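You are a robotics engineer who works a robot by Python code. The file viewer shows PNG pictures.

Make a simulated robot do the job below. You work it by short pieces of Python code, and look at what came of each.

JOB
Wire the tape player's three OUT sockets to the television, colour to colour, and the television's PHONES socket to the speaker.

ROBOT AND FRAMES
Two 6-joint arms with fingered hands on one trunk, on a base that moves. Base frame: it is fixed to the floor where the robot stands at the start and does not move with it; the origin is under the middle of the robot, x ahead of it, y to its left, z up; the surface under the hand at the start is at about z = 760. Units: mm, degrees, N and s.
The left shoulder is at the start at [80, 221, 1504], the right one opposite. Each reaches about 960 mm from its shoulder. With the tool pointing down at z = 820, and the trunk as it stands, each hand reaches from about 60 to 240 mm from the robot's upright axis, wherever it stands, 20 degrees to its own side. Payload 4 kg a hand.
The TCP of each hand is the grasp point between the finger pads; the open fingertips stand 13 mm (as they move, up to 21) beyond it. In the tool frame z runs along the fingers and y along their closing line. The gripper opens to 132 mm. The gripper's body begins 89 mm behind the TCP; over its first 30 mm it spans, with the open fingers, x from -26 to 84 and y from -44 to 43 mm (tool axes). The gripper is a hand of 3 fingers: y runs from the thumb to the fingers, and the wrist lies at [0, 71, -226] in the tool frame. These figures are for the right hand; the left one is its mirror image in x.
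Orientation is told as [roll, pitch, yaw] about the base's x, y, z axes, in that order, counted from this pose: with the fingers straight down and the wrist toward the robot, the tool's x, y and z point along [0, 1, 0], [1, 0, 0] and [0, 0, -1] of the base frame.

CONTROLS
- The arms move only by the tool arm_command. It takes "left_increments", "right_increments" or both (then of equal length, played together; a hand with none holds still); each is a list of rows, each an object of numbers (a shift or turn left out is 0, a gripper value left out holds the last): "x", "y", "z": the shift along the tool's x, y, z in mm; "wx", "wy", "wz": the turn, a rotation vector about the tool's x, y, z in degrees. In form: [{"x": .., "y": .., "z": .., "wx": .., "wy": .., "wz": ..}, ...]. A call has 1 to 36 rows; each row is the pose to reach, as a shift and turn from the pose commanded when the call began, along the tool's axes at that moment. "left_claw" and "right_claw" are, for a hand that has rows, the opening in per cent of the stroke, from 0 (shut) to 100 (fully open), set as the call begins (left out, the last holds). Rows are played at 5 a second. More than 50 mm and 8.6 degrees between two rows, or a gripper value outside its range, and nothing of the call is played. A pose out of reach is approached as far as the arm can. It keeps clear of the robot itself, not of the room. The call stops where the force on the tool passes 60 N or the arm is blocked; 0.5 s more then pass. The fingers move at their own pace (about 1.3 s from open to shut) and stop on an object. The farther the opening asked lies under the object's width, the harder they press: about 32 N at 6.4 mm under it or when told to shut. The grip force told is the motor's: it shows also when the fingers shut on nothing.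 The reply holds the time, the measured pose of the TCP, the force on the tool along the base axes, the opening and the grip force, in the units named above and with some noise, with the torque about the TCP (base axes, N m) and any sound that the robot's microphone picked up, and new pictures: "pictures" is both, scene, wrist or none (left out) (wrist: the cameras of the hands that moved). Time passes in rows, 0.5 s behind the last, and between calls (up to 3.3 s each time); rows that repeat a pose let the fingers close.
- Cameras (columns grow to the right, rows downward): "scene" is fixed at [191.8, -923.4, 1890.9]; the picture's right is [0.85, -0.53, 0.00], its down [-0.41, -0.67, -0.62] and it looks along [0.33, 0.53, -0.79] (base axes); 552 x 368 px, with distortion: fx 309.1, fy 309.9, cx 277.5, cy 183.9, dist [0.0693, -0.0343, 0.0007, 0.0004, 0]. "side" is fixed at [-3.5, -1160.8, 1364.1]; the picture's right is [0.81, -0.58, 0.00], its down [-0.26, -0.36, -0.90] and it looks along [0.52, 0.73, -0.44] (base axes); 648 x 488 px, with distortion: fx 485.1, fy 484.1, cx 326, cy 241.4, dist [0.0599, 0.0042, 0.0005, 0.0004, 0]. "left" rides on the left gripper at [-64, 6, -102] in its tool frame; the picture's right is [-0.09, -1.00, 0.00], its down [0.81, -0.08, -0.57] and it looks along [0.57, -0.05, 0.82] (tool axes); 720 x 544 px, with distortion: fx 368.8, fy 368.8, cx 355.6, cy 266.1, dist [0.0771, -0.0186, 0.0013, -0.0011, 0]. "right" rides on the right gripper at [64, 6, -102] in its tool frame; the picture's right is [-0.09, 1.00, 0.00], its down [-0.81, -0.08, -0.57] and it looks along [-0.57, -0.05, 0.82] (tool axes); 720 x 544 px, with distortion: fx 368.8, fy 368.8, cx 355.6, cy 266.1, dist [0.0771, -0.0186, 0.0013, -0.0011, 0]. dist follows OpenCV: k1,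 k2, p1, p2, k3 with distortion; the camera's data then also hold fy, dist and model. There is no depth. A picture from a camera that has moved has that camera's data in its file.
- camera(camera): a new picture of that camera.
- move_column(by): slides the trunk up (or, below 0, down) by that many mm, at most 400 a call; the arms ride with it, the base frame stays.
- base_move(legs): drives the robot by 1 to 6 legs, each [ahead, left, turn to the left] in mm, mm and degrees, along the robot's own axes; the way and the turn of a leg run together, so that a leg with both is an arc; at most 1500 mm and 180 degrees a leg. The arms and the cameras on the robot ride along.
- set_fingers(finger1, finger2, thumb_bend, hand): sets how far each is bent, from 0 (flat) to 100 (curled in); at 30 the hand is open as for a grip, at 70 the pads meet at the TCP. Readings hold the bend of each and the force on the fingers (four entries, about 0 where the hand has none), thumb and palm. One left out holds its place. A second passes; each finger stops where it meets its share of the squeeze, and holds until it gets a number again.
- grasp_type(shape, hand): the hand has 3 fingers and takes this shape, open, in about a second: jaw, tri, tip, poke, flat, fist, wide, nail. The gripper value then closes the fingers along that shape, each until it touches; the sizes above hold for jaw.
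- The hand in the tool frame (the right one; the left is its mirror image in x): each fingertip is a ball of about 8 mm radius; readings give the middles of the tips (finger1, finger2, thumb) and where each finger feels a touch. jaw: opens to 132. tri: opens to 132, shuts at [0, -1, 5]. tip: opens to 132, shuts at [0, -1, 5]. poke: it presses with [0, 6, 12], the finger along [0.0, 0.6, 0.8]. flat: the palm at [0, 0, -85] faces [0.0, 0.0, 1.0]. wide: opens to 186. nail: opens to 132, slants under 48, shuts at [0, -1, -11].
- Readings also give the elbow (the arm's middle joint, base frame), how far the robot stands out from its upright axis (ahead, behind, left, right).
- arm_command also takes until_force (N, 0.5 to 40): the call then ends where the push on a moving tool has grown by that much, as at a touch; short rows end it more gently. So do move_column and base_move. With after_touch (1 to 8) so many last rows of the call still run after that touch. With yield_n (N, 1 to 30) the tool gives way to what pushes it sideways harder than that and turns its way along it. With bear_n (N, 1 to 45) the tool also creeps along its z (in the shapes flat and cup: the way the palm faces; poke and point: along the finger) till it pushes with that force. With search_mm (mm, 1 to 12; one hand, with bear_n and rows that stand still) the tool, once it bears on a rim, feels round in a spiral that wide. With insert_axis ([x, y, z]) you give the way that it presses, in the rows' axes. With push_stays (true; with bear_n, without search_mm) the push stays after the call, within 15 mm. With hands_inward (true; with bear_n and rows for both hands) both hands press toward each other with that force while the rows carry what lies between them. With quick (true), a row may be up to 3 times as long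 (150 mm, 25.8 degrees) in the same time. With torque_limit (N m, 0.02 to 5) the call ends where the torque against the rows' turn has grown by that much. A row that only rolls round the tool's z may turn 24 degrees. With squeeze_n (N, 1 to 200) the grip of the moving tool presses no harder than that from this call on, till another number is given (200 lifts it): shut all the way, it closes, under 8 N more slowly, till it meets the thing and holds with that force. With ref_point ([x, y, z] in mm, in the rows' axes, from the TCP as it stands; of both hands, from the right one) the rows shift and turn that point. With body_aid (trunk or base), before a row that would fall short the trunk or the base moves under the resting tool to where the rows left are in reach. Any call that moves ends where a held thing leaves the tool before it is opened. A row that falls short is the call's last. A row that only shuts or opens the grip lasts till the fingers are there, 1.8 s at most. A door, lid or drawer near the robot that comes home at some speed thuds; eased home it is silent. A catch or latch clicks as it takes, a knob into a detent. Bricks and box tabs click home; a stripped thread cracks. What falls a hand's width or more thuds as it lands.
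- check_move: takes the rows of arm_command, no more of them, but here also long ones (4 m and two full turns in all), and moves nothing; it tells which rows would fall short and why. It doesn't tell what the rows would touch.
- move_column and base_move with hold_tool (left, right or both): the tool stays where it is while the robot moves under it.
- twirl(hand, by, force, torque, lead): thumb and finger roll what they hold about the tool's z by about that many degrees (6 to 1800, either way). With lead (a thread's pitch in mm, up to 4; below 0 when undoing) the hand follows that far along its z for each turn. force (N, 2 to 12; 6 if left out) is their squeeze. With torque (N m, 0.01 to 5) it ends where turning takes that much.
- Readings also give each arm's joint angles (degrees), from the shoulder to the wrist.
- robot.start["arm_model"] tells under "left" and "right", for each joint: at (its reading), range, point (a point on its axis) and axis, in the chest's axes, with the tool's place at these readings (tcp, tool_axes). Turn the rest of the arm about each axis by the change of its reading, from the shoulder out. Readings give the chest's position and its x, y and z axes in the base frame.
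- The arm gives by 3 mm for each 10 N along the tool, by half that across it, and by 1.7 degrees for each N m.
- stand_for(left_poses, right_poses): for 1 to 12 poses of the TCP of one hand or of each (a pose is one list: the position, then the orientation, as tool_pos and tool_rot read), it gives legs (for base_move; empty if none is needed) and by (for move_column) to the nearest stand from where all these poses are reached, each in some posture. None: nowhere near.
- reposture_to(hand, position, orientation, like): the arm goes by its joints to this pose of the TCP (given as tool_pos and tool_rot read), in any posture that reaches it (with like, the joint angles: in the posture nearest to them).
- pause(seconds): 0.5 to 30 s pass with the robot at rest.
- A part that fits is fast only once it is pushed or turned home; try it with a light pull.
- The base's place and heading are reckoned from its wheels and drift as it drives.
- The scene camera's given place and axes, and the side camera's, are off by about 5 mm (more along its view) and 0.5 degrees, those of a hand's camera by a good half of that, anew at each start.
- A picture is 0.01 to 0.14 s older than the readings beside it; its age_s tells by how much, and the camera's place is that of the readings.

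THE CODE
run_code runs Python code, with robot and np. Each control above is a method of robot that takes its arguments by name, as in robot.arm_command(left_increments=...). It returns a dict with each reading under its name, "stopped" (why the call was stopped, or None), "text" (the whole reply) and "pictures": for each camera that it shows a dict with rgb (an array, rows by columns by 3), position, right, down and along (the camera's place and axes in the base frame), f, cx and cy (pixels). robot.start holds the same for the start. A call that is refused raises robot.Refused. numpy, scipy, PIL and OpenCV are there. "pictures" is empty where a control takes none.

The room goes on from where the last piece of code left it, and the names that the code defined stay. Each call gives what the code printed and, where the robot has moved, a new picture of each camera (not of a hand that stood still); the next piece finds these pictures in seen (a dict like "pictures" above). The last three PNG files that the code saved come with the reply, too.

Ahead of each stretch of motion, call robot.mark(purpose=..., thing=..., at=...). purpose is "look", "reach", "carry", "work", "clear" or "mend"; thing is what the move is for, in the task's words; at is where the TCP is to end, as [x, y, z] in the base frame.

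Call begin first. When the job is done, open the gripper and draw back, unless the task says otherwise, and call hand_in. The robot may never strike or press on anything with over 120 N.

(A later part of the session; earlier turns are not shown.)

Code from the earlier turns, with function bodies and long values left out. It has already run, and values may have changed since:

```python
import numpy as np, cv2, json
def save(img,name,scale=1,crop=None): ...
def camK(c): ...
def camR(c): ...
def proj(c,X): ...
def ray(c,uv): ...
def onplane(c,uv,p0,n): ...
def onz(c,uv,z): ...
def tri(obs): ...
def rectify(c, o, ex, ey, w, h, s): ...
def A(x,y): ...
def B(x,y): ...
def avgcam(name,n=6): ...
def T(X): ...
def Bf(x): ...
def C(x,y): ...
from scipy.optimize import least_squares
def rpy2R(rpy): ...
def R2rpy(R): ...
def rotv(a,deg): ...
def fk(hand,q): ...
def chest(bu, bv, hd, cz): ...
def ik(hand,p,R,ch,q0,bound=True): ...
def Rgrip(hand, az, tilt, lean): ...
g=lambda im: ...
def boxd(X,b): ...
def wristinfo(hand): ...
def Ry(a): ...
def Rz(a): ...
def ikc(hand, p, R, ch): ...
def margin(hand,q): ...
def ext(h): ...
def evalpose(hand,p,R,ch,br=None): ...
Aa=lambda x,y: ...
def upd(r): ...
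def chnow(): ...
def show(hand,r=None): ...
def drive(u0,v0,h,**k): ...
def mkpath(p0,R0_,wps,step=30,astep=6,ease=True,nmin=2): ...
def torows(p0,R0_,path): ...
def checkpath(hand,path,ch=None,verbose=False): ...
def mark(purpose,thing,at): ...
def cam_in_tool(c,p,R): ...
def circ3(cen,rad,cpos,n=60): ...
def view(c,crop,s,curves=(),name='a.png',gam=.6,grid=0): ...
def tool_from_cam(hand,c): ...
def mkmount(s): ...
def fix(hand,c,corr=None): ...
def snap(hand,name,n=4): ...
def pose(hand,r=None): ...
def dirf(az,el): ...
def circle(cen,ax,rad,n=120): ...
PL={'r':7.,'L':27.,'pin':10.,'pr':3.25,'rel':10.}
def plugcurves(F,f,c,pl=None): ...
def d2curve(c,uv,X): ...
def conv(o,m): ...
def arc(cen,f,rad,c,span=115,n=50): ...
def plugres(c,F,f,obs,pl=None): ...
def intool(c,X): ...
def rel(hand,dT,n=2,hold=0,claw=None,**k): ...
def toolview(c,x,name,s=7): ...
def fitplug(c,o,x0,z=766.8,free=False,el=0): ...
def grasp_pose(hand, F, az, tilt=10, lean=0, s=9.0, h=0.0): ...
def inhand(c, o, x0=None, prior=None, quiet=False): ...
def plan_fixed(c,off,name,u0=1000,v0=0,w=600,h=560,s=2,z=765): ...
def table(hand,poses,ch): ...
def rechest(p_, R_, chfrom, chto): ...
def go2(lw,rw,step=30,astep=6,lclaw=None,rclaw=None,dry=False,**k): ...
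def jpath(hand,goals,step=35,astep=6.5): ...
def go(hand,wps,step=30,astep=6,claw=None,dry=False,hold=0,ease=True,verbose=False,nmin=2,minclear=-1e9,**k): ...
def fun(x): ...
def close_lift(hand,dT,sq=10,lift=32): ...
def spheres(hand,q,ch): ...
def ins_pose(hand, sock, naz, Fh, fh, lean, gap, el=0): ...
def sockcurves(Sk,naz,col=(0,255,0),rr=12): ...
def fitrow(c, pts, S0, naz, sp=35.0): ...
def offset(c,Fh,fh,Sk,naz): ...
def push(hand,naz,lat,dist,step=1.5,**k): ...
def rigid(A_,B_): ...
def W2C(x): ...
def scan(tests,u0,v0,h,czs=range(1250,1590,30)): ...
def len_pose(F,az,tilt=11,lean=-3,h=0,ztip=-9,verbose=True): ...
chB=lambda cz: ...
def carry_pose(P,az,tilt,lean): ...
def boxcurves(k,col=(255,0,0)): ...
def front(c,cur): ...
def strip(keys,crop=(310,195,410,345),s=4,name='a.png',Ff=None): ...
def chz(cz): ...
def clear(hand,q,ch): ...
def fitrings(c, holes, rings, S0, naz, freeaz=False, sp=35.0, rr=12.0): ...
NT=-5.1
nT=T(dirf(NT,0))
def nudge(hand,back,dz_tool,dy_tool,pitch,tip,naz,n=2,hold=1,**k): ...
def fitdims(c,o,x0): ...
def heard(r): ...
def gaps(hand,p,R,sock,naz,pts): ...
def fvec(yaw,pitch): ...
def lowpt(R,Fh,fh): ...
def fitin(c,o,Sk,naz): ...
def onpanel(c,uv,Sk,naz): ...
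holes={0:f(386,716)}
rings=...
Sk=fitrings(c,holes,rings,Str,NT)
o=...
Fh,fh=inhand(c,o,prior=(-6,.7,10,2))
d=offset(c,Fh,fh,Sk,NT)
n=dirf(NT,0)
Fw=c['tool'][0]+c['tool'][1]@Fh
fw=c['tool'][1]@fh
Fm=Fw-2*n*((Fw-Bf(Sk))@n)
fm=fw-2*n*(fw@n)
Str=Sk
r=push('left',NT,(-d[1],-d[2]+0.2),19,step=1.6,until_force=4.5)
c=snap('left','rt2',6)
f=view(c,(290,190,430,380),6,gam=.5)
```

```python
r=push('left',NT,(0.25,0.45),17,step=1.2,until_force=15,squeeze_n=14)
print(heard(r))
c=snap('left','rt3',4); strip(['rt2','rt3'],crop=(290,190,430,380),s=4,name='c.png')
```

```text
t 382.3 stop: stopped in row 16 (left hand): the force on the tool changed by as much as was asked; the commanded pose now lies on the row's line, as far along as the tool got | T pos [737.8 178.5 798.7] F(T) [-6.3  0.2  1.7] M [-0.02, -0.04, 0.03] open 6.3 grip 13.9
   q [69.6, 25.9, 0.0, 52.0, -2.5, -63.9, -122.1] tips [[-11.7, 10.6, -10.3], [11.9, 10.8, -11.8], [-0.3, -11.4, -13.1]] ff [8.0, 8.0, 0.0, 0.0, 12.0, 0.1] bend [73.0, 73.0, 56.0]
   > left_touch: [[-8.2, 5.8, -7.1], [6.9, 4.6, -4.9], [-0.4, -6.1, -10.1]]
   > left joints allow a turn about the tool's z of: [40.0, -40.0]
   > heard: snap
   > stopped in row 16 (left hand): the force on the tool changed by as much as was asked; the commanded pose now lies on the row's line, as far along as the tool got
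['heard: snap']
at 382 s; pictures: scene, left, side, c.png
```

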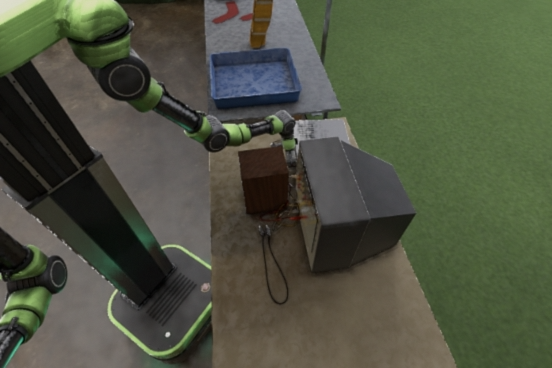

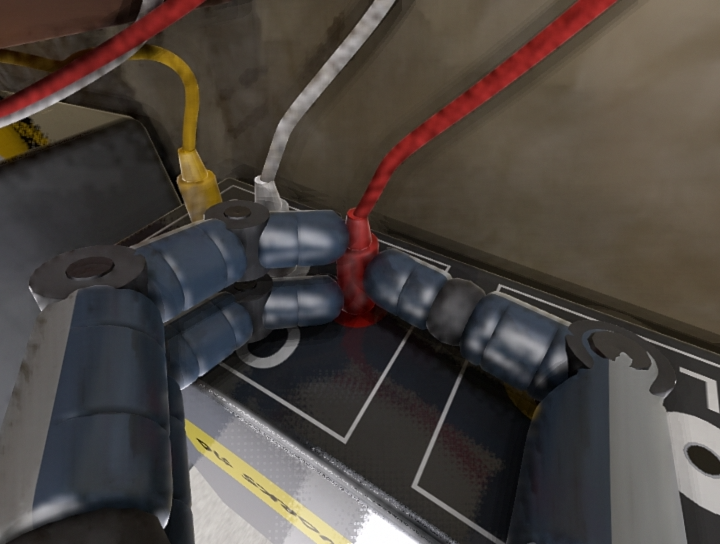

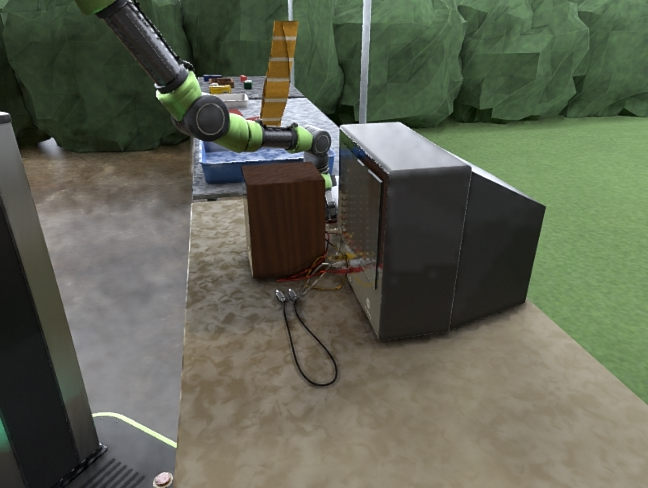

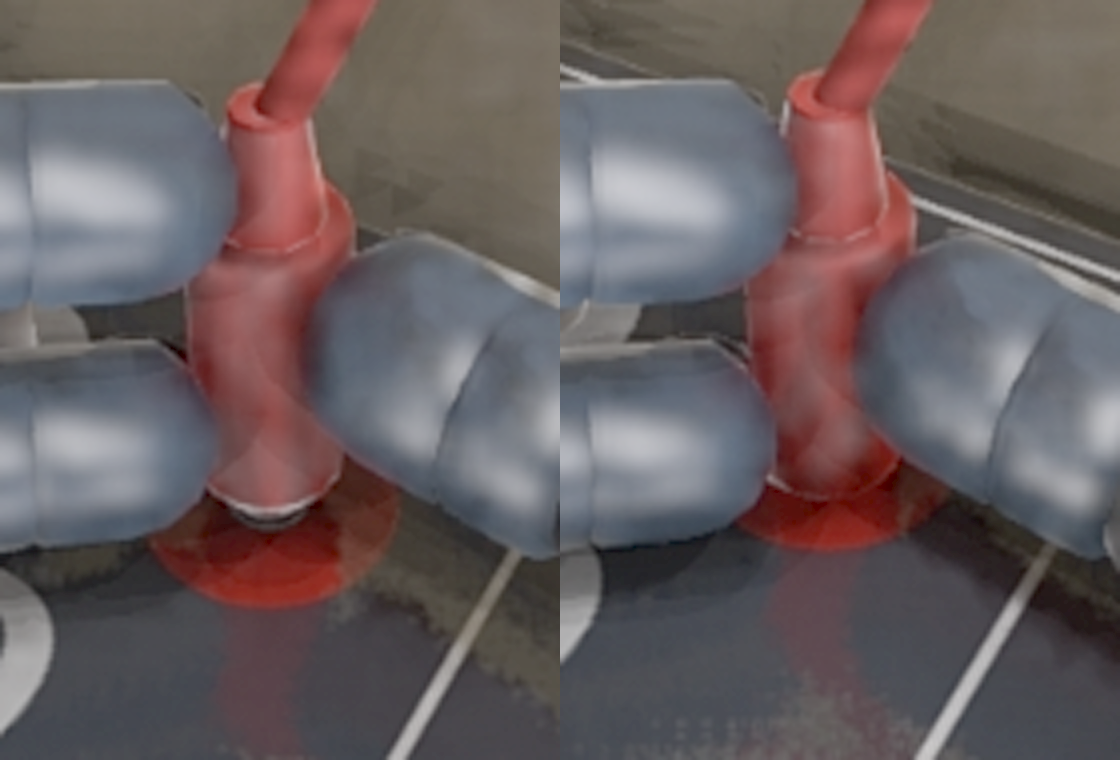

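```python
r=rel('left',-nT*5.6,n=3,hold=3)
print(heard(r), T(r['left_mean force']))
c=snap('left','rt4',4); strip(['rt3','rt4'],crop=(290,190,430,380),s=4,name='c.png')
sd=avgcam('side',8)
plan_fixed(sd,(9.7,-14),'b.png',u0=760,v0=20,w=520,h=330,s=3,z=766)
```

```text
t 383.6 stop: None | T pos [738.7 178.3 800.1] F(T) [ 3.8 -1.  -1.1] M [0.01, 0.0, -0.08] open 5.8 grip 14.2
   q [69.7, 25.3, 0.0, 53.1, -2.4, -64.4, -122.4] tips [[-11.7, 10.6, -10.3], [11.9, 10.8, -11.8], [0.9, -11.8, -11.8]] ff [5.1, 7.0, 0.1, 0.1, 10.8, 0.1] bend [73.0, 73.0, 56.0]
   > left_mean force: [2.65, -2.41, -0.46]
   > left_touch: [[-8.0, 5.7, -4.4], [6.8, 4.9, -3.9], [-0.1, -6.3, -9.3]]
   > right_mean force: [-0.51, 0.25, 0.17]
   > left joints allow a turn about the tool's z of: [40.0, -40.0]
[] [ 3.4 -1.2 -0.5]
at 384 s; pictures: scene, side, c.png, b.png
```

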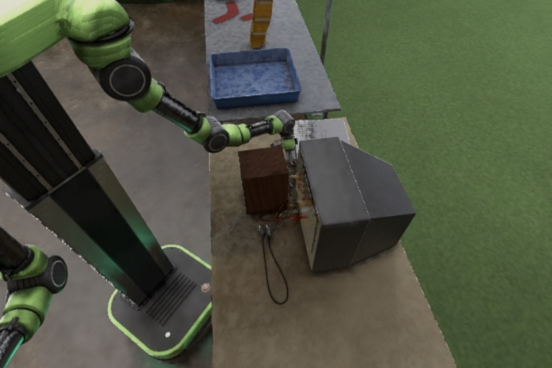

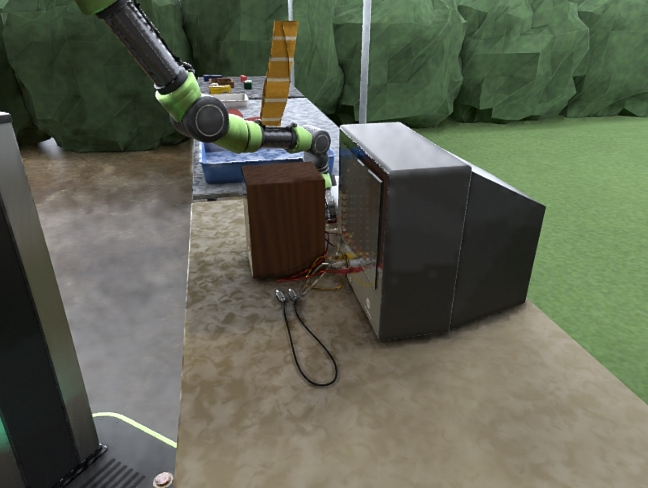

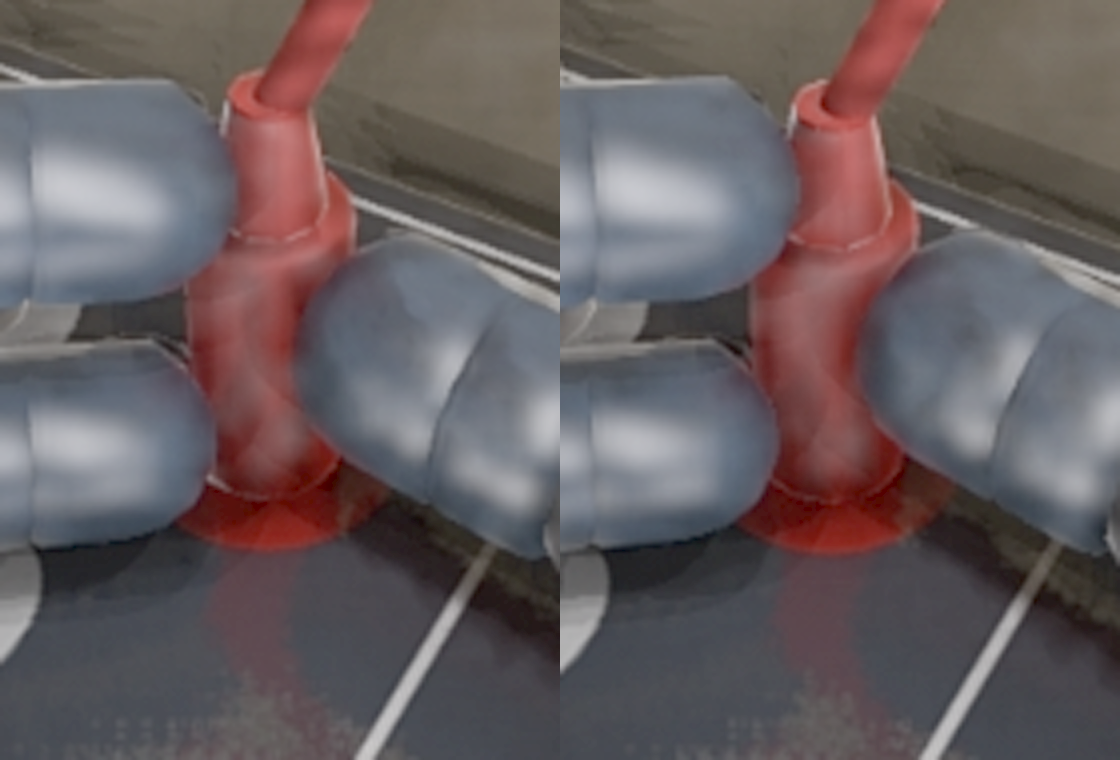

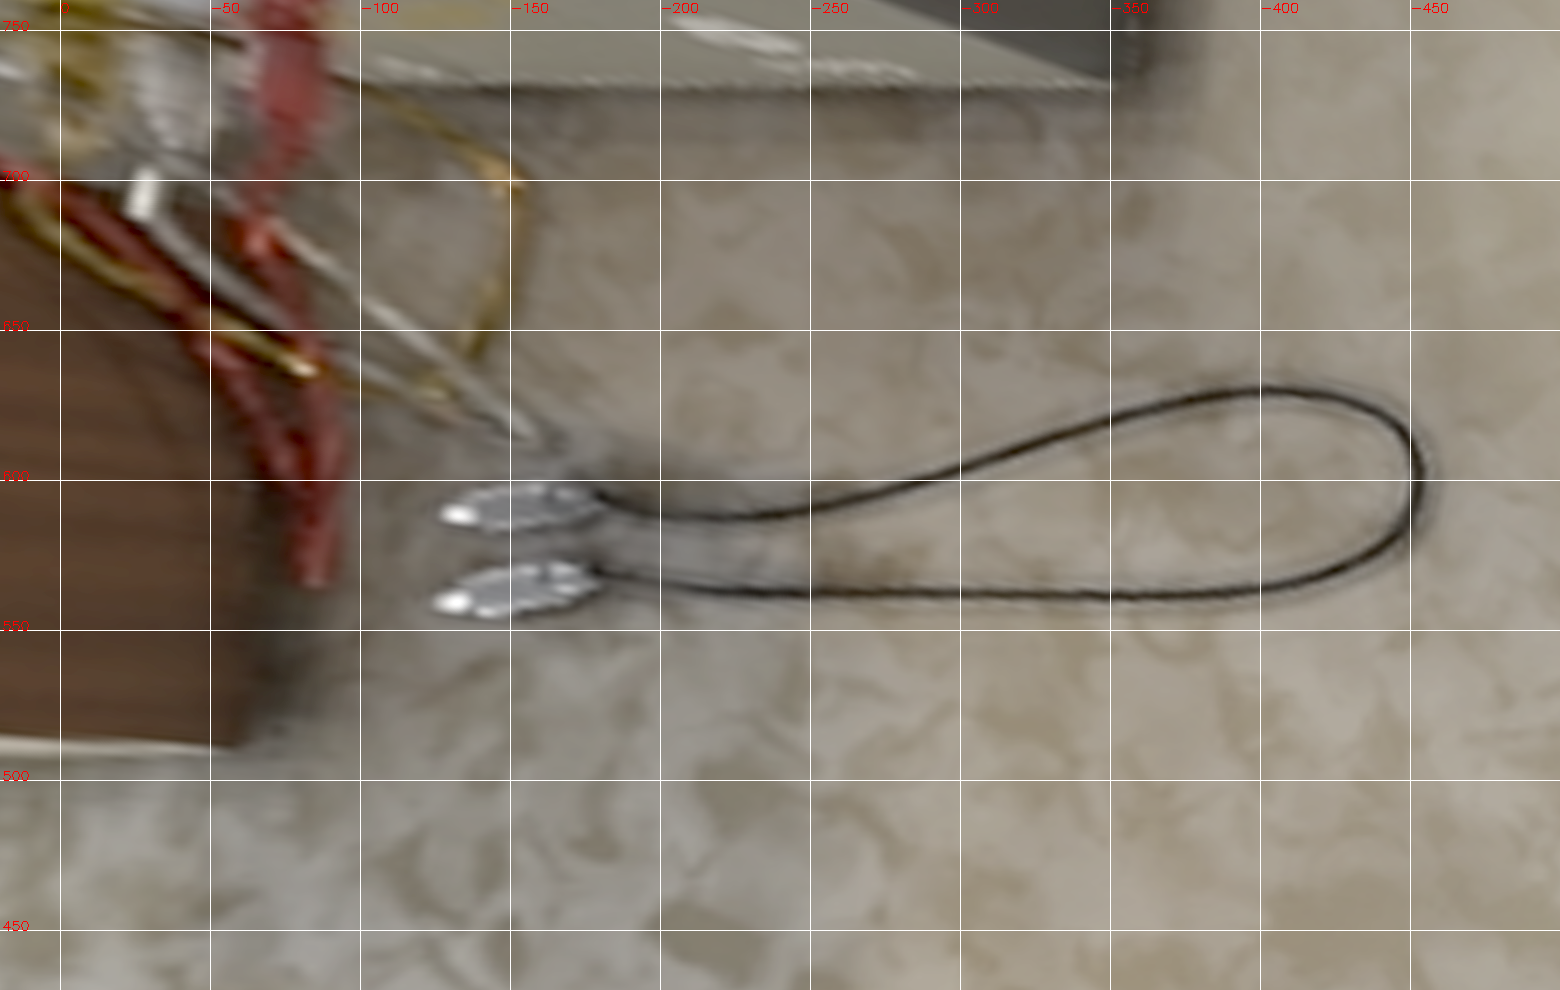

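```python
p0,R0=pose('left'); pT=T(p0); zt=T(R0[:,2])
mark('clear','red plug at the tape player',[706,212,985])
r=rel('left',nT*1.8,n=1,hold=2,claw=17,squeeze_n=10)
p0,R0=pose('left'); pT=T(p0)
w1=[(pT-zt*25-nT*3,R0),(pT-zt*60-nT*12+[0,0,10],R0),(np.array([706,208,915]),Rgrip('left',-4,14,-38))]
r=go('left',w1,step=26,astep=6)
r=upd(robot.move_column(by=68)); print(r['chest position'])
c=snap('left','rt5'); view(c,(0,0,720,544),2)
def thumb_pose(P,az,tilt,lean,h):
    # P: (u,v) of the thumb tip's middle; h: thumb nail above the table
    R=Rgrip('left',az,tilt,lean); t=R@np.array([0,-19.8,-12]); low=min((R@np.array([s*4.8,-17,-2.3]))[2] for s in (1,-1))
    p=Bf([P[0],P[1],0])-t; p[2]=760.3-low+h
    return T(p),R
pk,Rk=thumb_pose((573,-135),9,3,-12,30); print(pk)
w2=[(np.array([680,150,1035]),Rgrip('left',0,30,-36)),(np.array([630,40,1048]),Rgrip('left',6,42,-26)),(np.array([590,-90,1020]),Rgrip('left',9,42,-16)),(np.array([575,-150,900]),Rgrip('left',9,22,-14)),(pk,Rk)]
go('left',w2,step=38,astep=7,dry=True,verbose=True)
```

```text
t 384.8 stop: None | T pos [736.1 177.9 800. ] F(T) [ 0.5 -0.4 -0.7] M [0.0, -0.03, 0.01] open 21.7 grip 0.0
   q [69.7, 25.4, 0.0, 53.0, -2.5, -64.5, -122.4] tips [[-11.7, 19.2, -10.4], [11.8, 18.7, -10.2], [-0.1, -20.2, -12.0]] ff [0.0, 0.0, 0.1, 0.0, 0.0, 0.1] bend [69.0, 69.0, 48.0]
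   > left_mean force: [0.55, -0.11, 0.1]
   > right_mean force: [0.48, 0.07, 0.08]
   > left joints allow a turn about the tool's z of: [40.0, -40.0]
path n 7 margin 27.3 Dmax 670 clear (9.6, 'tape', 'dip') maxdq 4.8 end q [  77.1   21.4    0.    76.5    4.6  -87.7 -121.2]
t 386.8 stop: None | T pos [708.1 210.6 913.4] F(T) [0.9 0.8 0.6] M [-0.01, -0.0, 0.0] open 22.5 grip 0.1
   q [77.8, 21.8, 0.0, 75.9, 5.2, -87.6, -122.0] tips [[-11.7, 19.2, -10.4], [11.8, 18.7, -10.2], [-0.1, -20.2, -12.0]] ff [0.1, 0.1, 0.0, 0.1, 0.0, 0.0] bend [68.0, 69.0, 48.0]
   > left joints allow a turn about the tool's z of: [50.0, -60.0]
[-15.5, -137.0, 1524.6]
[ 577.  -156.5  791.8]
0 [704.3 201.8 994.8] [  77.2   18.6    0.    82.2    5.5  -88.1 -118.6] 591 (62.4, 'spk', 'dip')
1 [ 694.5  181.2 1017.5] [  76.7   12.1    0.    94.1    6.2  -89.1 -112.7] 544 (57.5, 'spk', 'dip')
2 [ 683.3  157.2 1032.7] [  75.5    5.4    0.   104.2    6.2  -87.7 -106.4] 501 (58.3, 'spk', 'dip')
3 [ 670.2  129.3 1039.5] [ 72.3  -1.7   0.  112.7   3.1 -84.4 -99.9] 461 (54.9, 'spk', 'thumbdip')
4 [ 654.3   96.2 1044.5] [ 66.8  -9.2   0.  120.4  -2.5 -80.4 -91.8] 423 (40.9, 'spk', 'thumbdip')
5 [ 638.5   61.  1047.5] [ 58.7 -16.5   0.  126.1 -10.6 -76.2 -80.6] 394 (42.8, 'spk', 'thumbdip')
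6 [ 625.1   26.6 1047.6] [ 48.4 -21.5   0.  129.1 -20.2 -75.1 -68.2] 378 (44.4, 'spk', 'thumbdip')
7 [ 612.7  -10.9 1043.4] [ 36.6 -23.7   0.  129.9 -28.9 -78.8 -57.1] 373 (42.1, 'spk', 'thumbdip')
8 [ 601.6  -48.  1035.5] [ 24.1 -24.1   0.  128.8 -36.4 -84.7 -46.5] 379 (36.0, 'spk', 'thumbdip')
9 [ 592.8  -79.6 1025. ] [ 13.7 -22.9   0.  126.  -41.6 -91.1 -38.3] 394 (30.3, 'spk', 'thumbdip')
10 [ 586.5 -102.7 1009.8] [  8.9 -20.5   0.  123.  -41.8 -95.9 -36.8] 409 (26.3, 'spk', 'thumbknuckle')
11 [ 580.7 -123.4  980.2] [  7.1 -17.9   0.  118.1 -38.9 -98.1 -37.3] 435 (22.0, 'spk', 'thumbknuckle')
12 [ 576.3 -140.   942.4] [  6.5 -15.1   0.  111.4 -35.7 -98.  -37.6] 468 (36.1, 'spk', 'thumbknuckle')
13 [ 574.9 -149.5  904.4] [  7.4 -12.2   0.  104.  -32.6 -96.6 -39.2] 502 (44.7, 'spk', 'thumbknuckle')
14 [ 575.9 -152.9  869.4] [  9.7  -8.6   0.   96.2 -29.4 -95.3 -42.8] 536 (47.4, 'spk', 'thumbknuckle')
15 [ 576.7 -155.4  833.1] [ 11.9  -4.4   0.   86.7 -26.6 -93.5 -46.3] 574 (49.2, 'spk', 'thumbknuckle')
16 [ 577.  -156.4  805.1] [ 13.4  -0.7   0.   78.3 -24.8 -91.6 -48.7] 604 (49.8, 'spk', 'thumbknuckle')
17 [ 577.  -156.5  791.8] [ 14.1   1.3   0.   73.8 -24.  -90.5 -49.8] 619 (39.4, 'table', 'thumbdip')
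path n 18 margin 16.9 Dmax 619 clear (22.0, 'spk', 'thumbknuckle') maxdq 12.5 end q [ 14.1   1.3   0.   73.8 -24.  -90.5 -49.8]
at 388 s; pictures: scene, right, left, side, a.png
```

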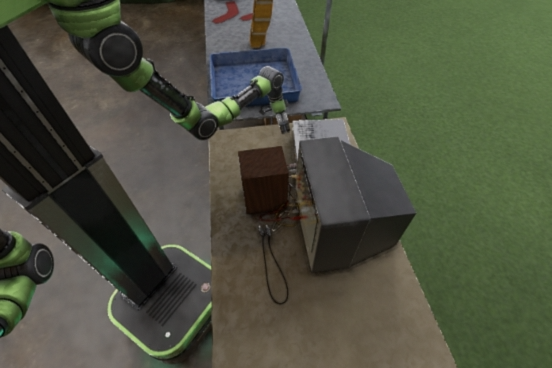

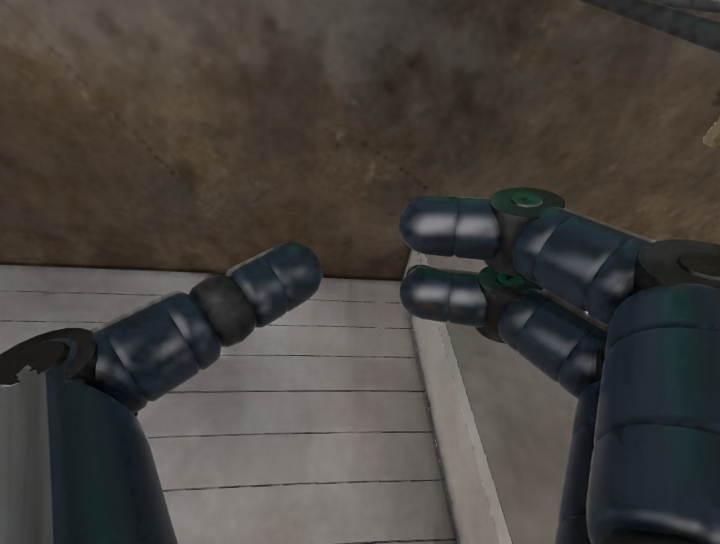

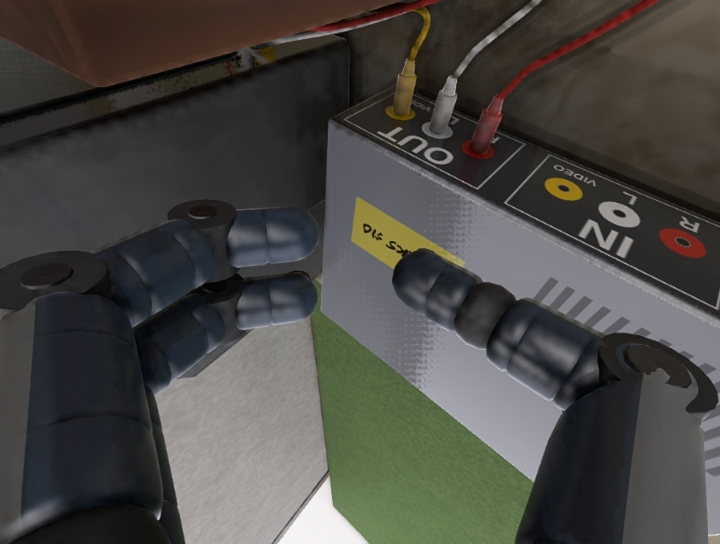

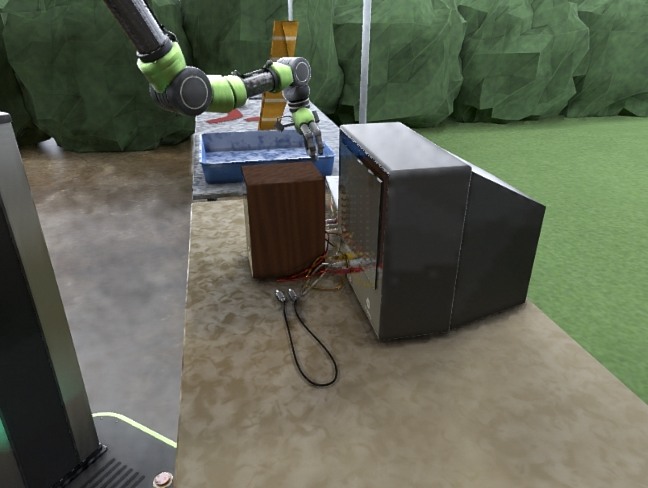

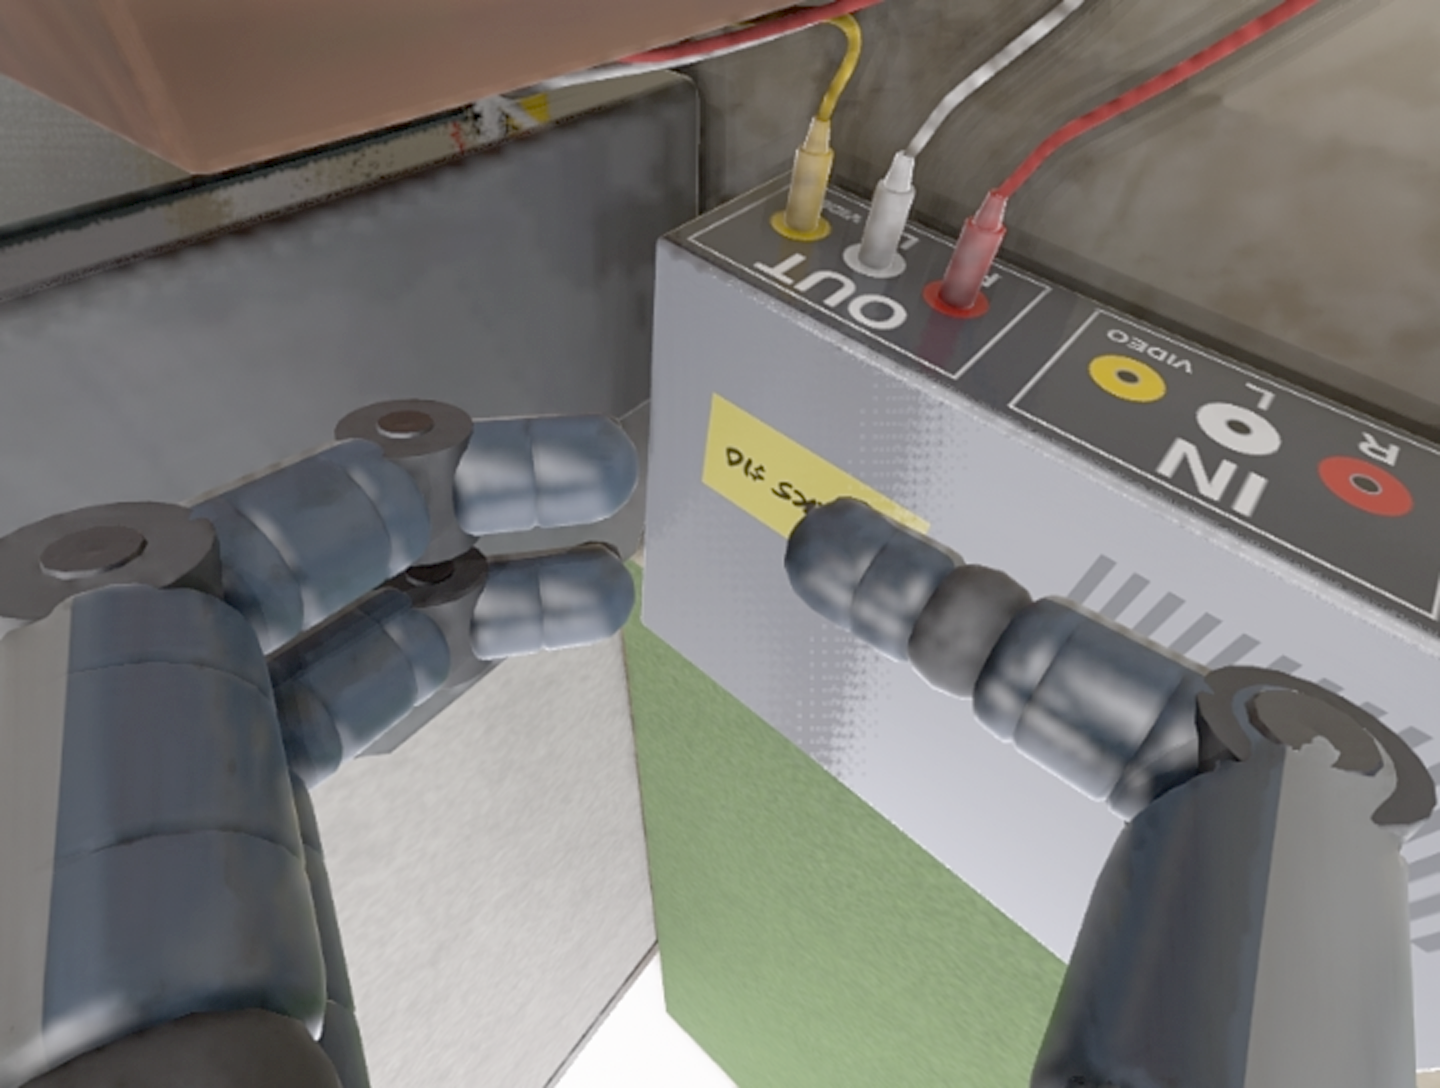

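```python
pk,Rk=thumb_pose((573,-135),9,3,-12,48)
w2=[(np.array([680,150,1035]),Rgrip('left',0,30,-36)),(np.array([632,35,1050]),Rgrip('left',6,42,-26)),(np.array([594,-105,1024]),Rgrip('left',9,42,-15)),(np.array([577,-160,905]),Rgrip('left',9,22,-13)),(pk,Rk)]
mark('reach','black plugs (to part them)',thumb_pose((573,-135),9,3,-12,1)[0])
r=go('left',w2,step=36,astep=7,hold=1,minclear=20); print(heard(r))
c=snap('left','k0',6); view(c,(0,0,720,544),2,name='a.png'); f=view(c,(330,110,590,330),5,name='b.png')
```

```text
path n 19 margin 14.0 Dmax 605 clear (37.3, 'spk', 'thumbknuckle') maxdq 12.6 end q [ 14.1   0.2   0.   78.2 -24.1 -93.5 -51.1]
t 393.3 stop: None | T pos [ 577.9 -158.5  809. ] F(T) [ 0.6  0.5 -0.1] M [0.01, -0.05, 0.06] open 22.5 grip 0.1
   q [14.3, -0.1, 0.0, 78.8, -23.9, -93.6, -51.6] tips [[-11.7, 19.2, -10.4], [11.8, 18.7, -10.2], [-0.1, -20.2, -12.0]] ff [0.0, 0.1, 0.1, 0.0, 0.1, 0.0] bend [68.0, 69.0, 48.0]
   > left joints allow a turn about the tool's z of: [100.0, -240.0]
[]
at 393 s; pictures: scene, left, side, a.png, b.png
```

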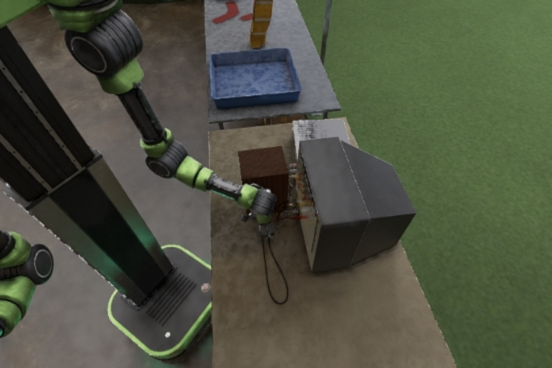

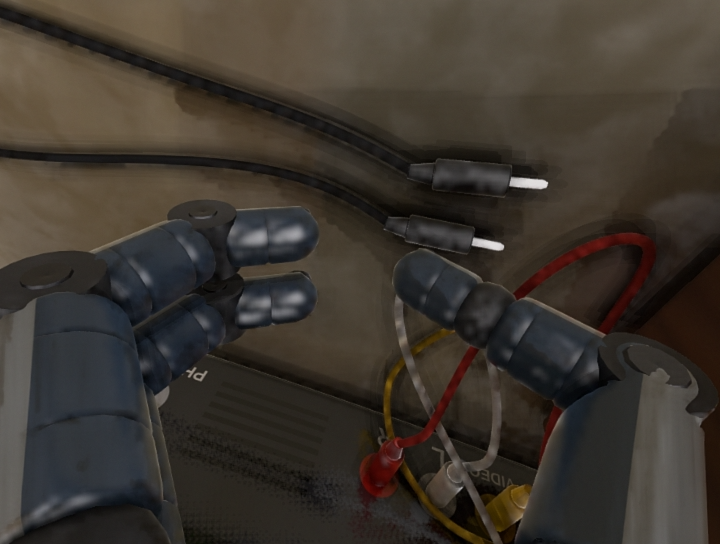

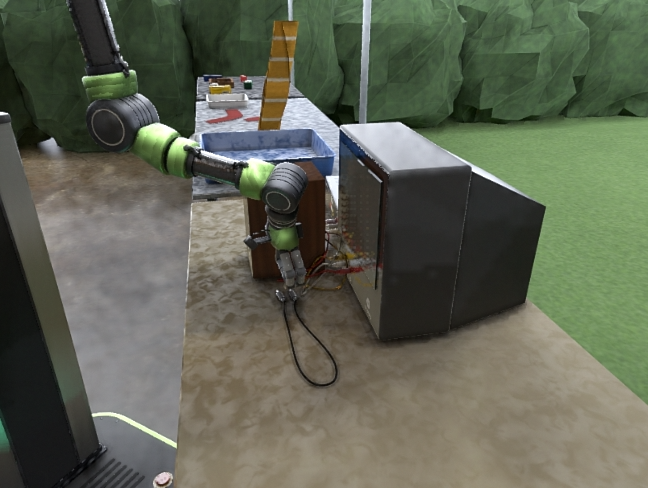

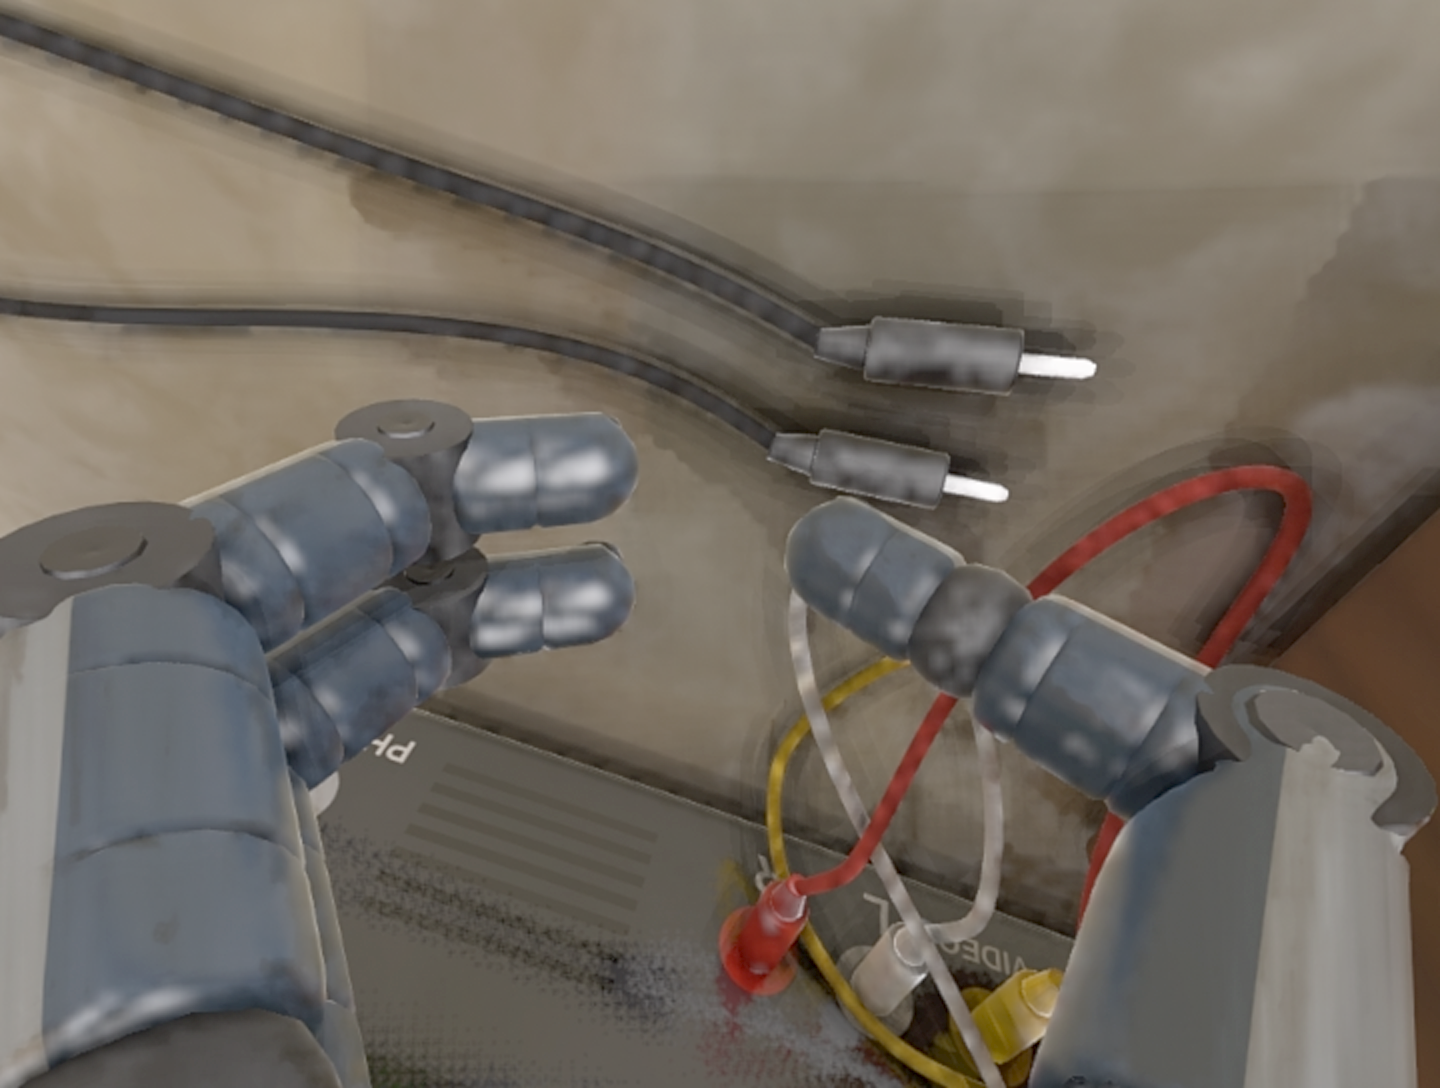

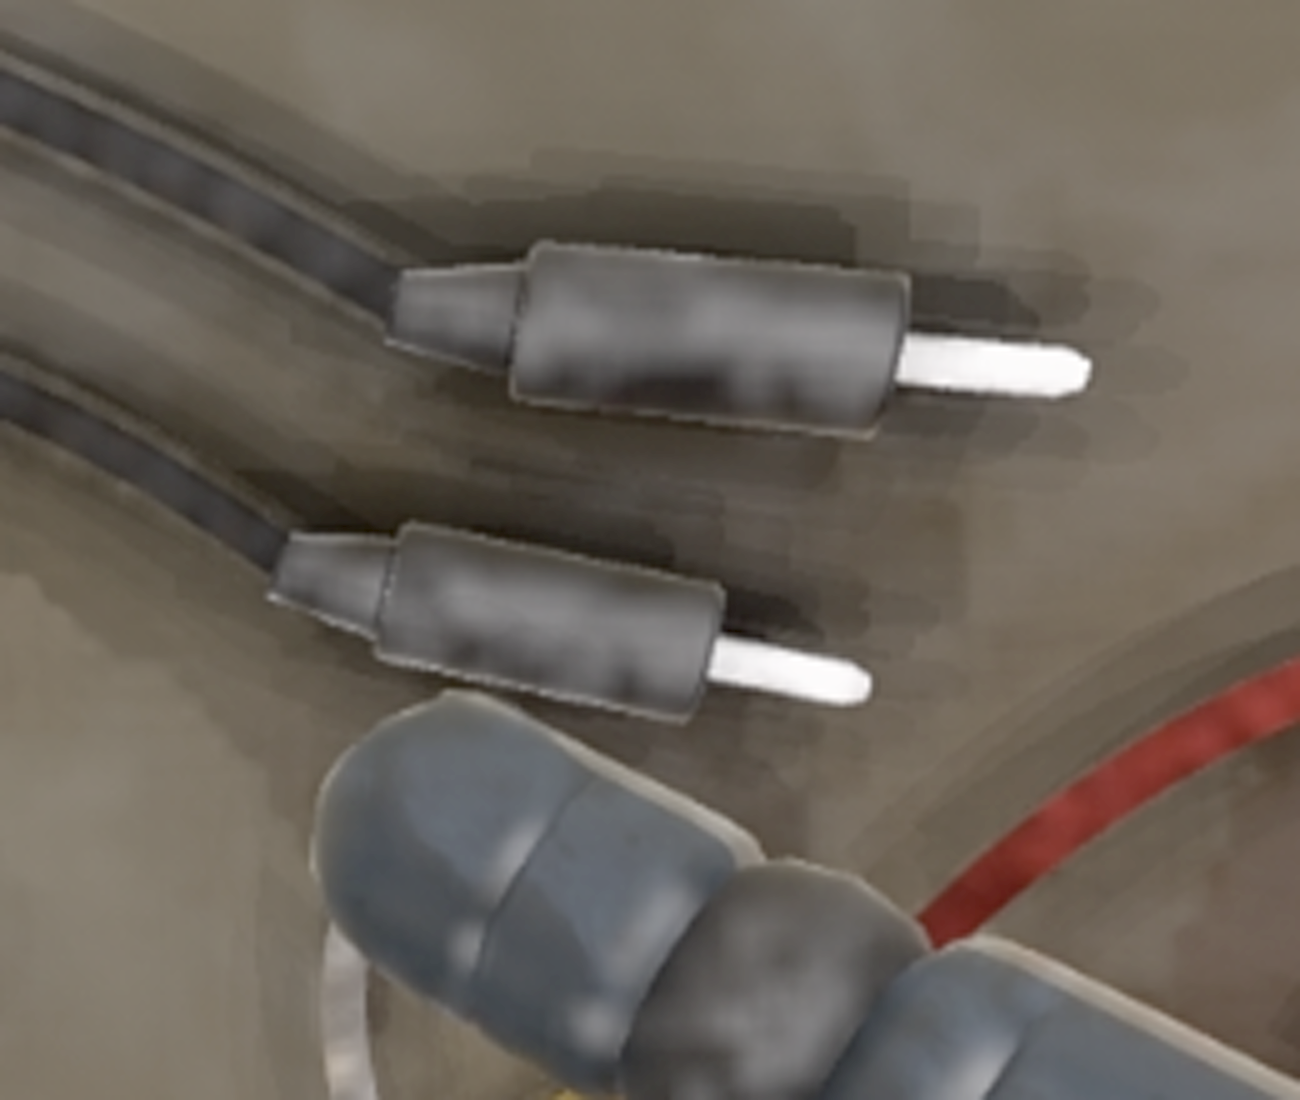

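```python
oN={'S':[f(545,241),f(720,256),f(900,273),f(520,399),f(700,419),f(870,438)],'F':[f(908,300),f(898,360),f(886,405)],'B':[f(525,275),f(515,330),f(510,380)],'E':[f(398,285),f(388,335)],'PS':[f(920,334),f(1050,343),f(915,386),f(1045,398)],'T':[f(1093,370),f(1083,353),f(1082,390)]}
oF={'S':[f(415,521),f(570,554),f(715,584),f(385,659),f(530,692),f(680,722)],'F':[f(722,610),f(708,665),f(697,700)],'B':[f(398,545),f(385,595),f(377,640)],'E':[f(288,545),f(273,590)],'PS':[f(730,637),f(845,662),f(725,684),f(835,705)],'T':[f(872,686),f(865,670),f(858,704)]}
def fitK(o,x0):
    def fun(x):
        pl={'r':x[3],'L':x[4],'pin':x[5],'pr':x[6],'rel':x[7]}
        return plugres(c,Bf([x[0],x[1],760.3+x[3]]),dirf(x[2],0),o,pl)
    s=least_squares(fun,list(x0)+[6.5,27,14,1.8,10.3]); print(np.round(s.x,2).tolist(),np.abs(s.fun).max()); return s.x
xN=fitK(oN,[555,-114,103]); xF=fitK(oF,[584,-115,97])
for nm,q in {'white a':(399,300),'white b':(398,320),'white c':(408,350),'red tip':(640,238),'red b':(560,263),'red c':(520,292),'yellow':(440,333)}.items(): print(nm,T(onz(c,q,762.5)))
plan_fixed(c,(0,0),'a.png',u0=680,v0=-30,w=230,h=180,s=5,z=765)
```

```text
[555.53, -114.83, 102.89, 6.08, 27.45, 14.54, 1.93, 9.7] 0.3371221448784589
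[584.76, -116.07, 97.61, 6.17, 27.33, 14.41, 1.93, 9.53] 0.5048952180998224
white a [[ 633.9 -132.4  762.5]]
white b [[ 647.9 -128.4  762.5]]
white c [[ 668.  -115.7  762.5]]
red tip [[562.5 -57.5 762.5]]
red b [[583.6 -76.1 762.5]]
red c [[604.4 -82.5 762.5]]
yellow [[ 646.7 -104.8  762.5]]
at 393 s; pictures: a.png
```

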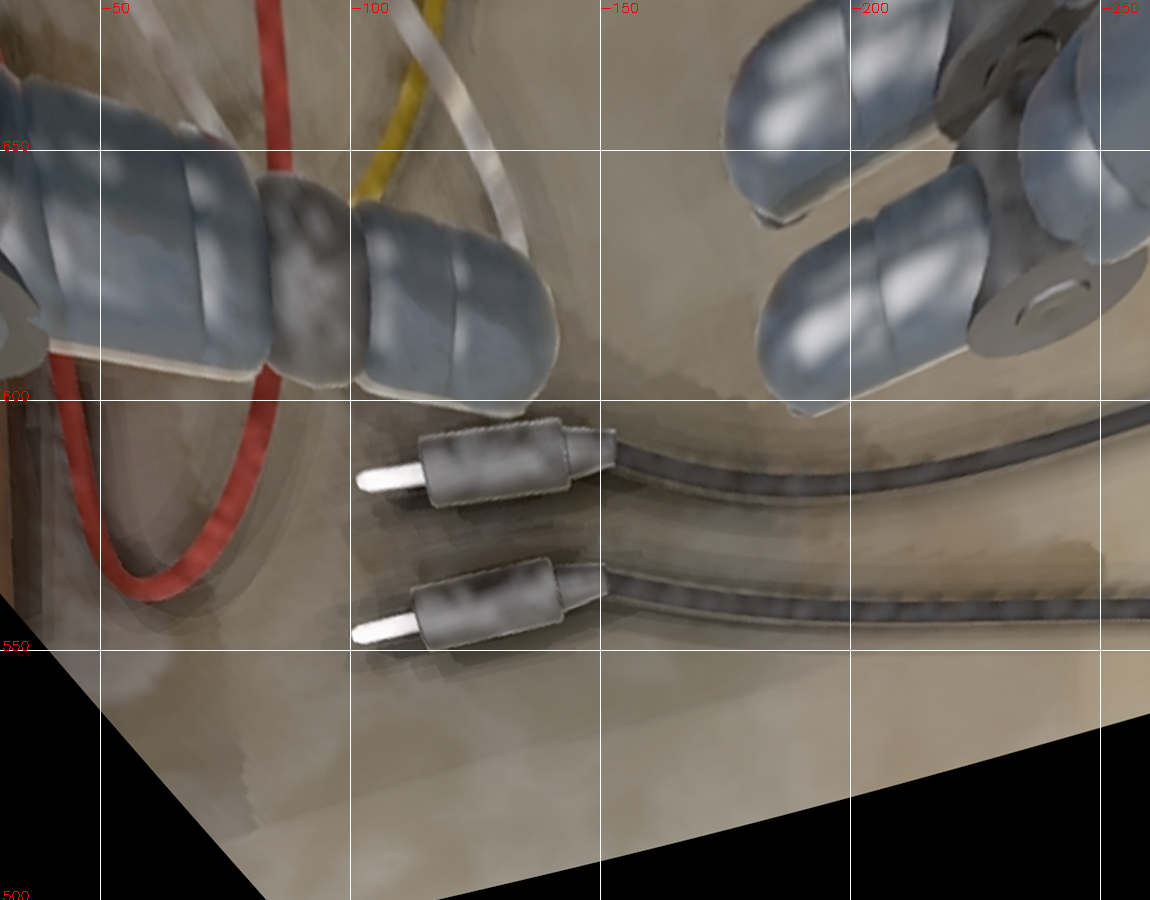

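```python
PK={'r':6.2,'L':27.3,'pin':14.3,'pr':1.9,'rel':9.7}; PLR=dict(PL)
pk1,Rk=thumb_pose((573.5,-136),10,2,-11,1.5)
mark('work','near black plug: slide it away from its mate',pk1+[-50,-6,0])
r=go('left',[(pk1+[0,0,16],Rk),(pk1,Rk)],step=10,astep=5,until_force=3)
c=snap('left','k1',3); view(c,(250,130,560,360),4,name='a.png')
```

```text
path n 7 margin 21.7 Dmax 646 clear (11.2, 'table', 'thumbdip') maxdq 2.5 end q [ 14.1   4.5   0.   65.  -24.  -87.  -47.3]
t 396.0 stop: None | T pos [ 575.7 -154.3  762.1] F(T) [-0.1  0.1  1.7] M [-0.0, 0.03, 0.02] open 22.6 grip 0.0
   q [14.6, 3.4, 0.0, 66.4, -23.8, -86.8, -47.7] tips [[-11.7, 19.2, -10.4], [11.8, 18.7, -10.2], [-0.1, -20.2, -12.0]] ff [0.0, 0.0, 0.0, 0.0, 0.7, 0.0] bend [68.0, 69.0, 48.0]
   > left_touch: [-, -, [-5.9, -18.9, -2.9]]
   > left joints allow a turn about the tool's z of: [100.0, -230.0]
at 396 s; pictures: scene, left, side, a.png
```

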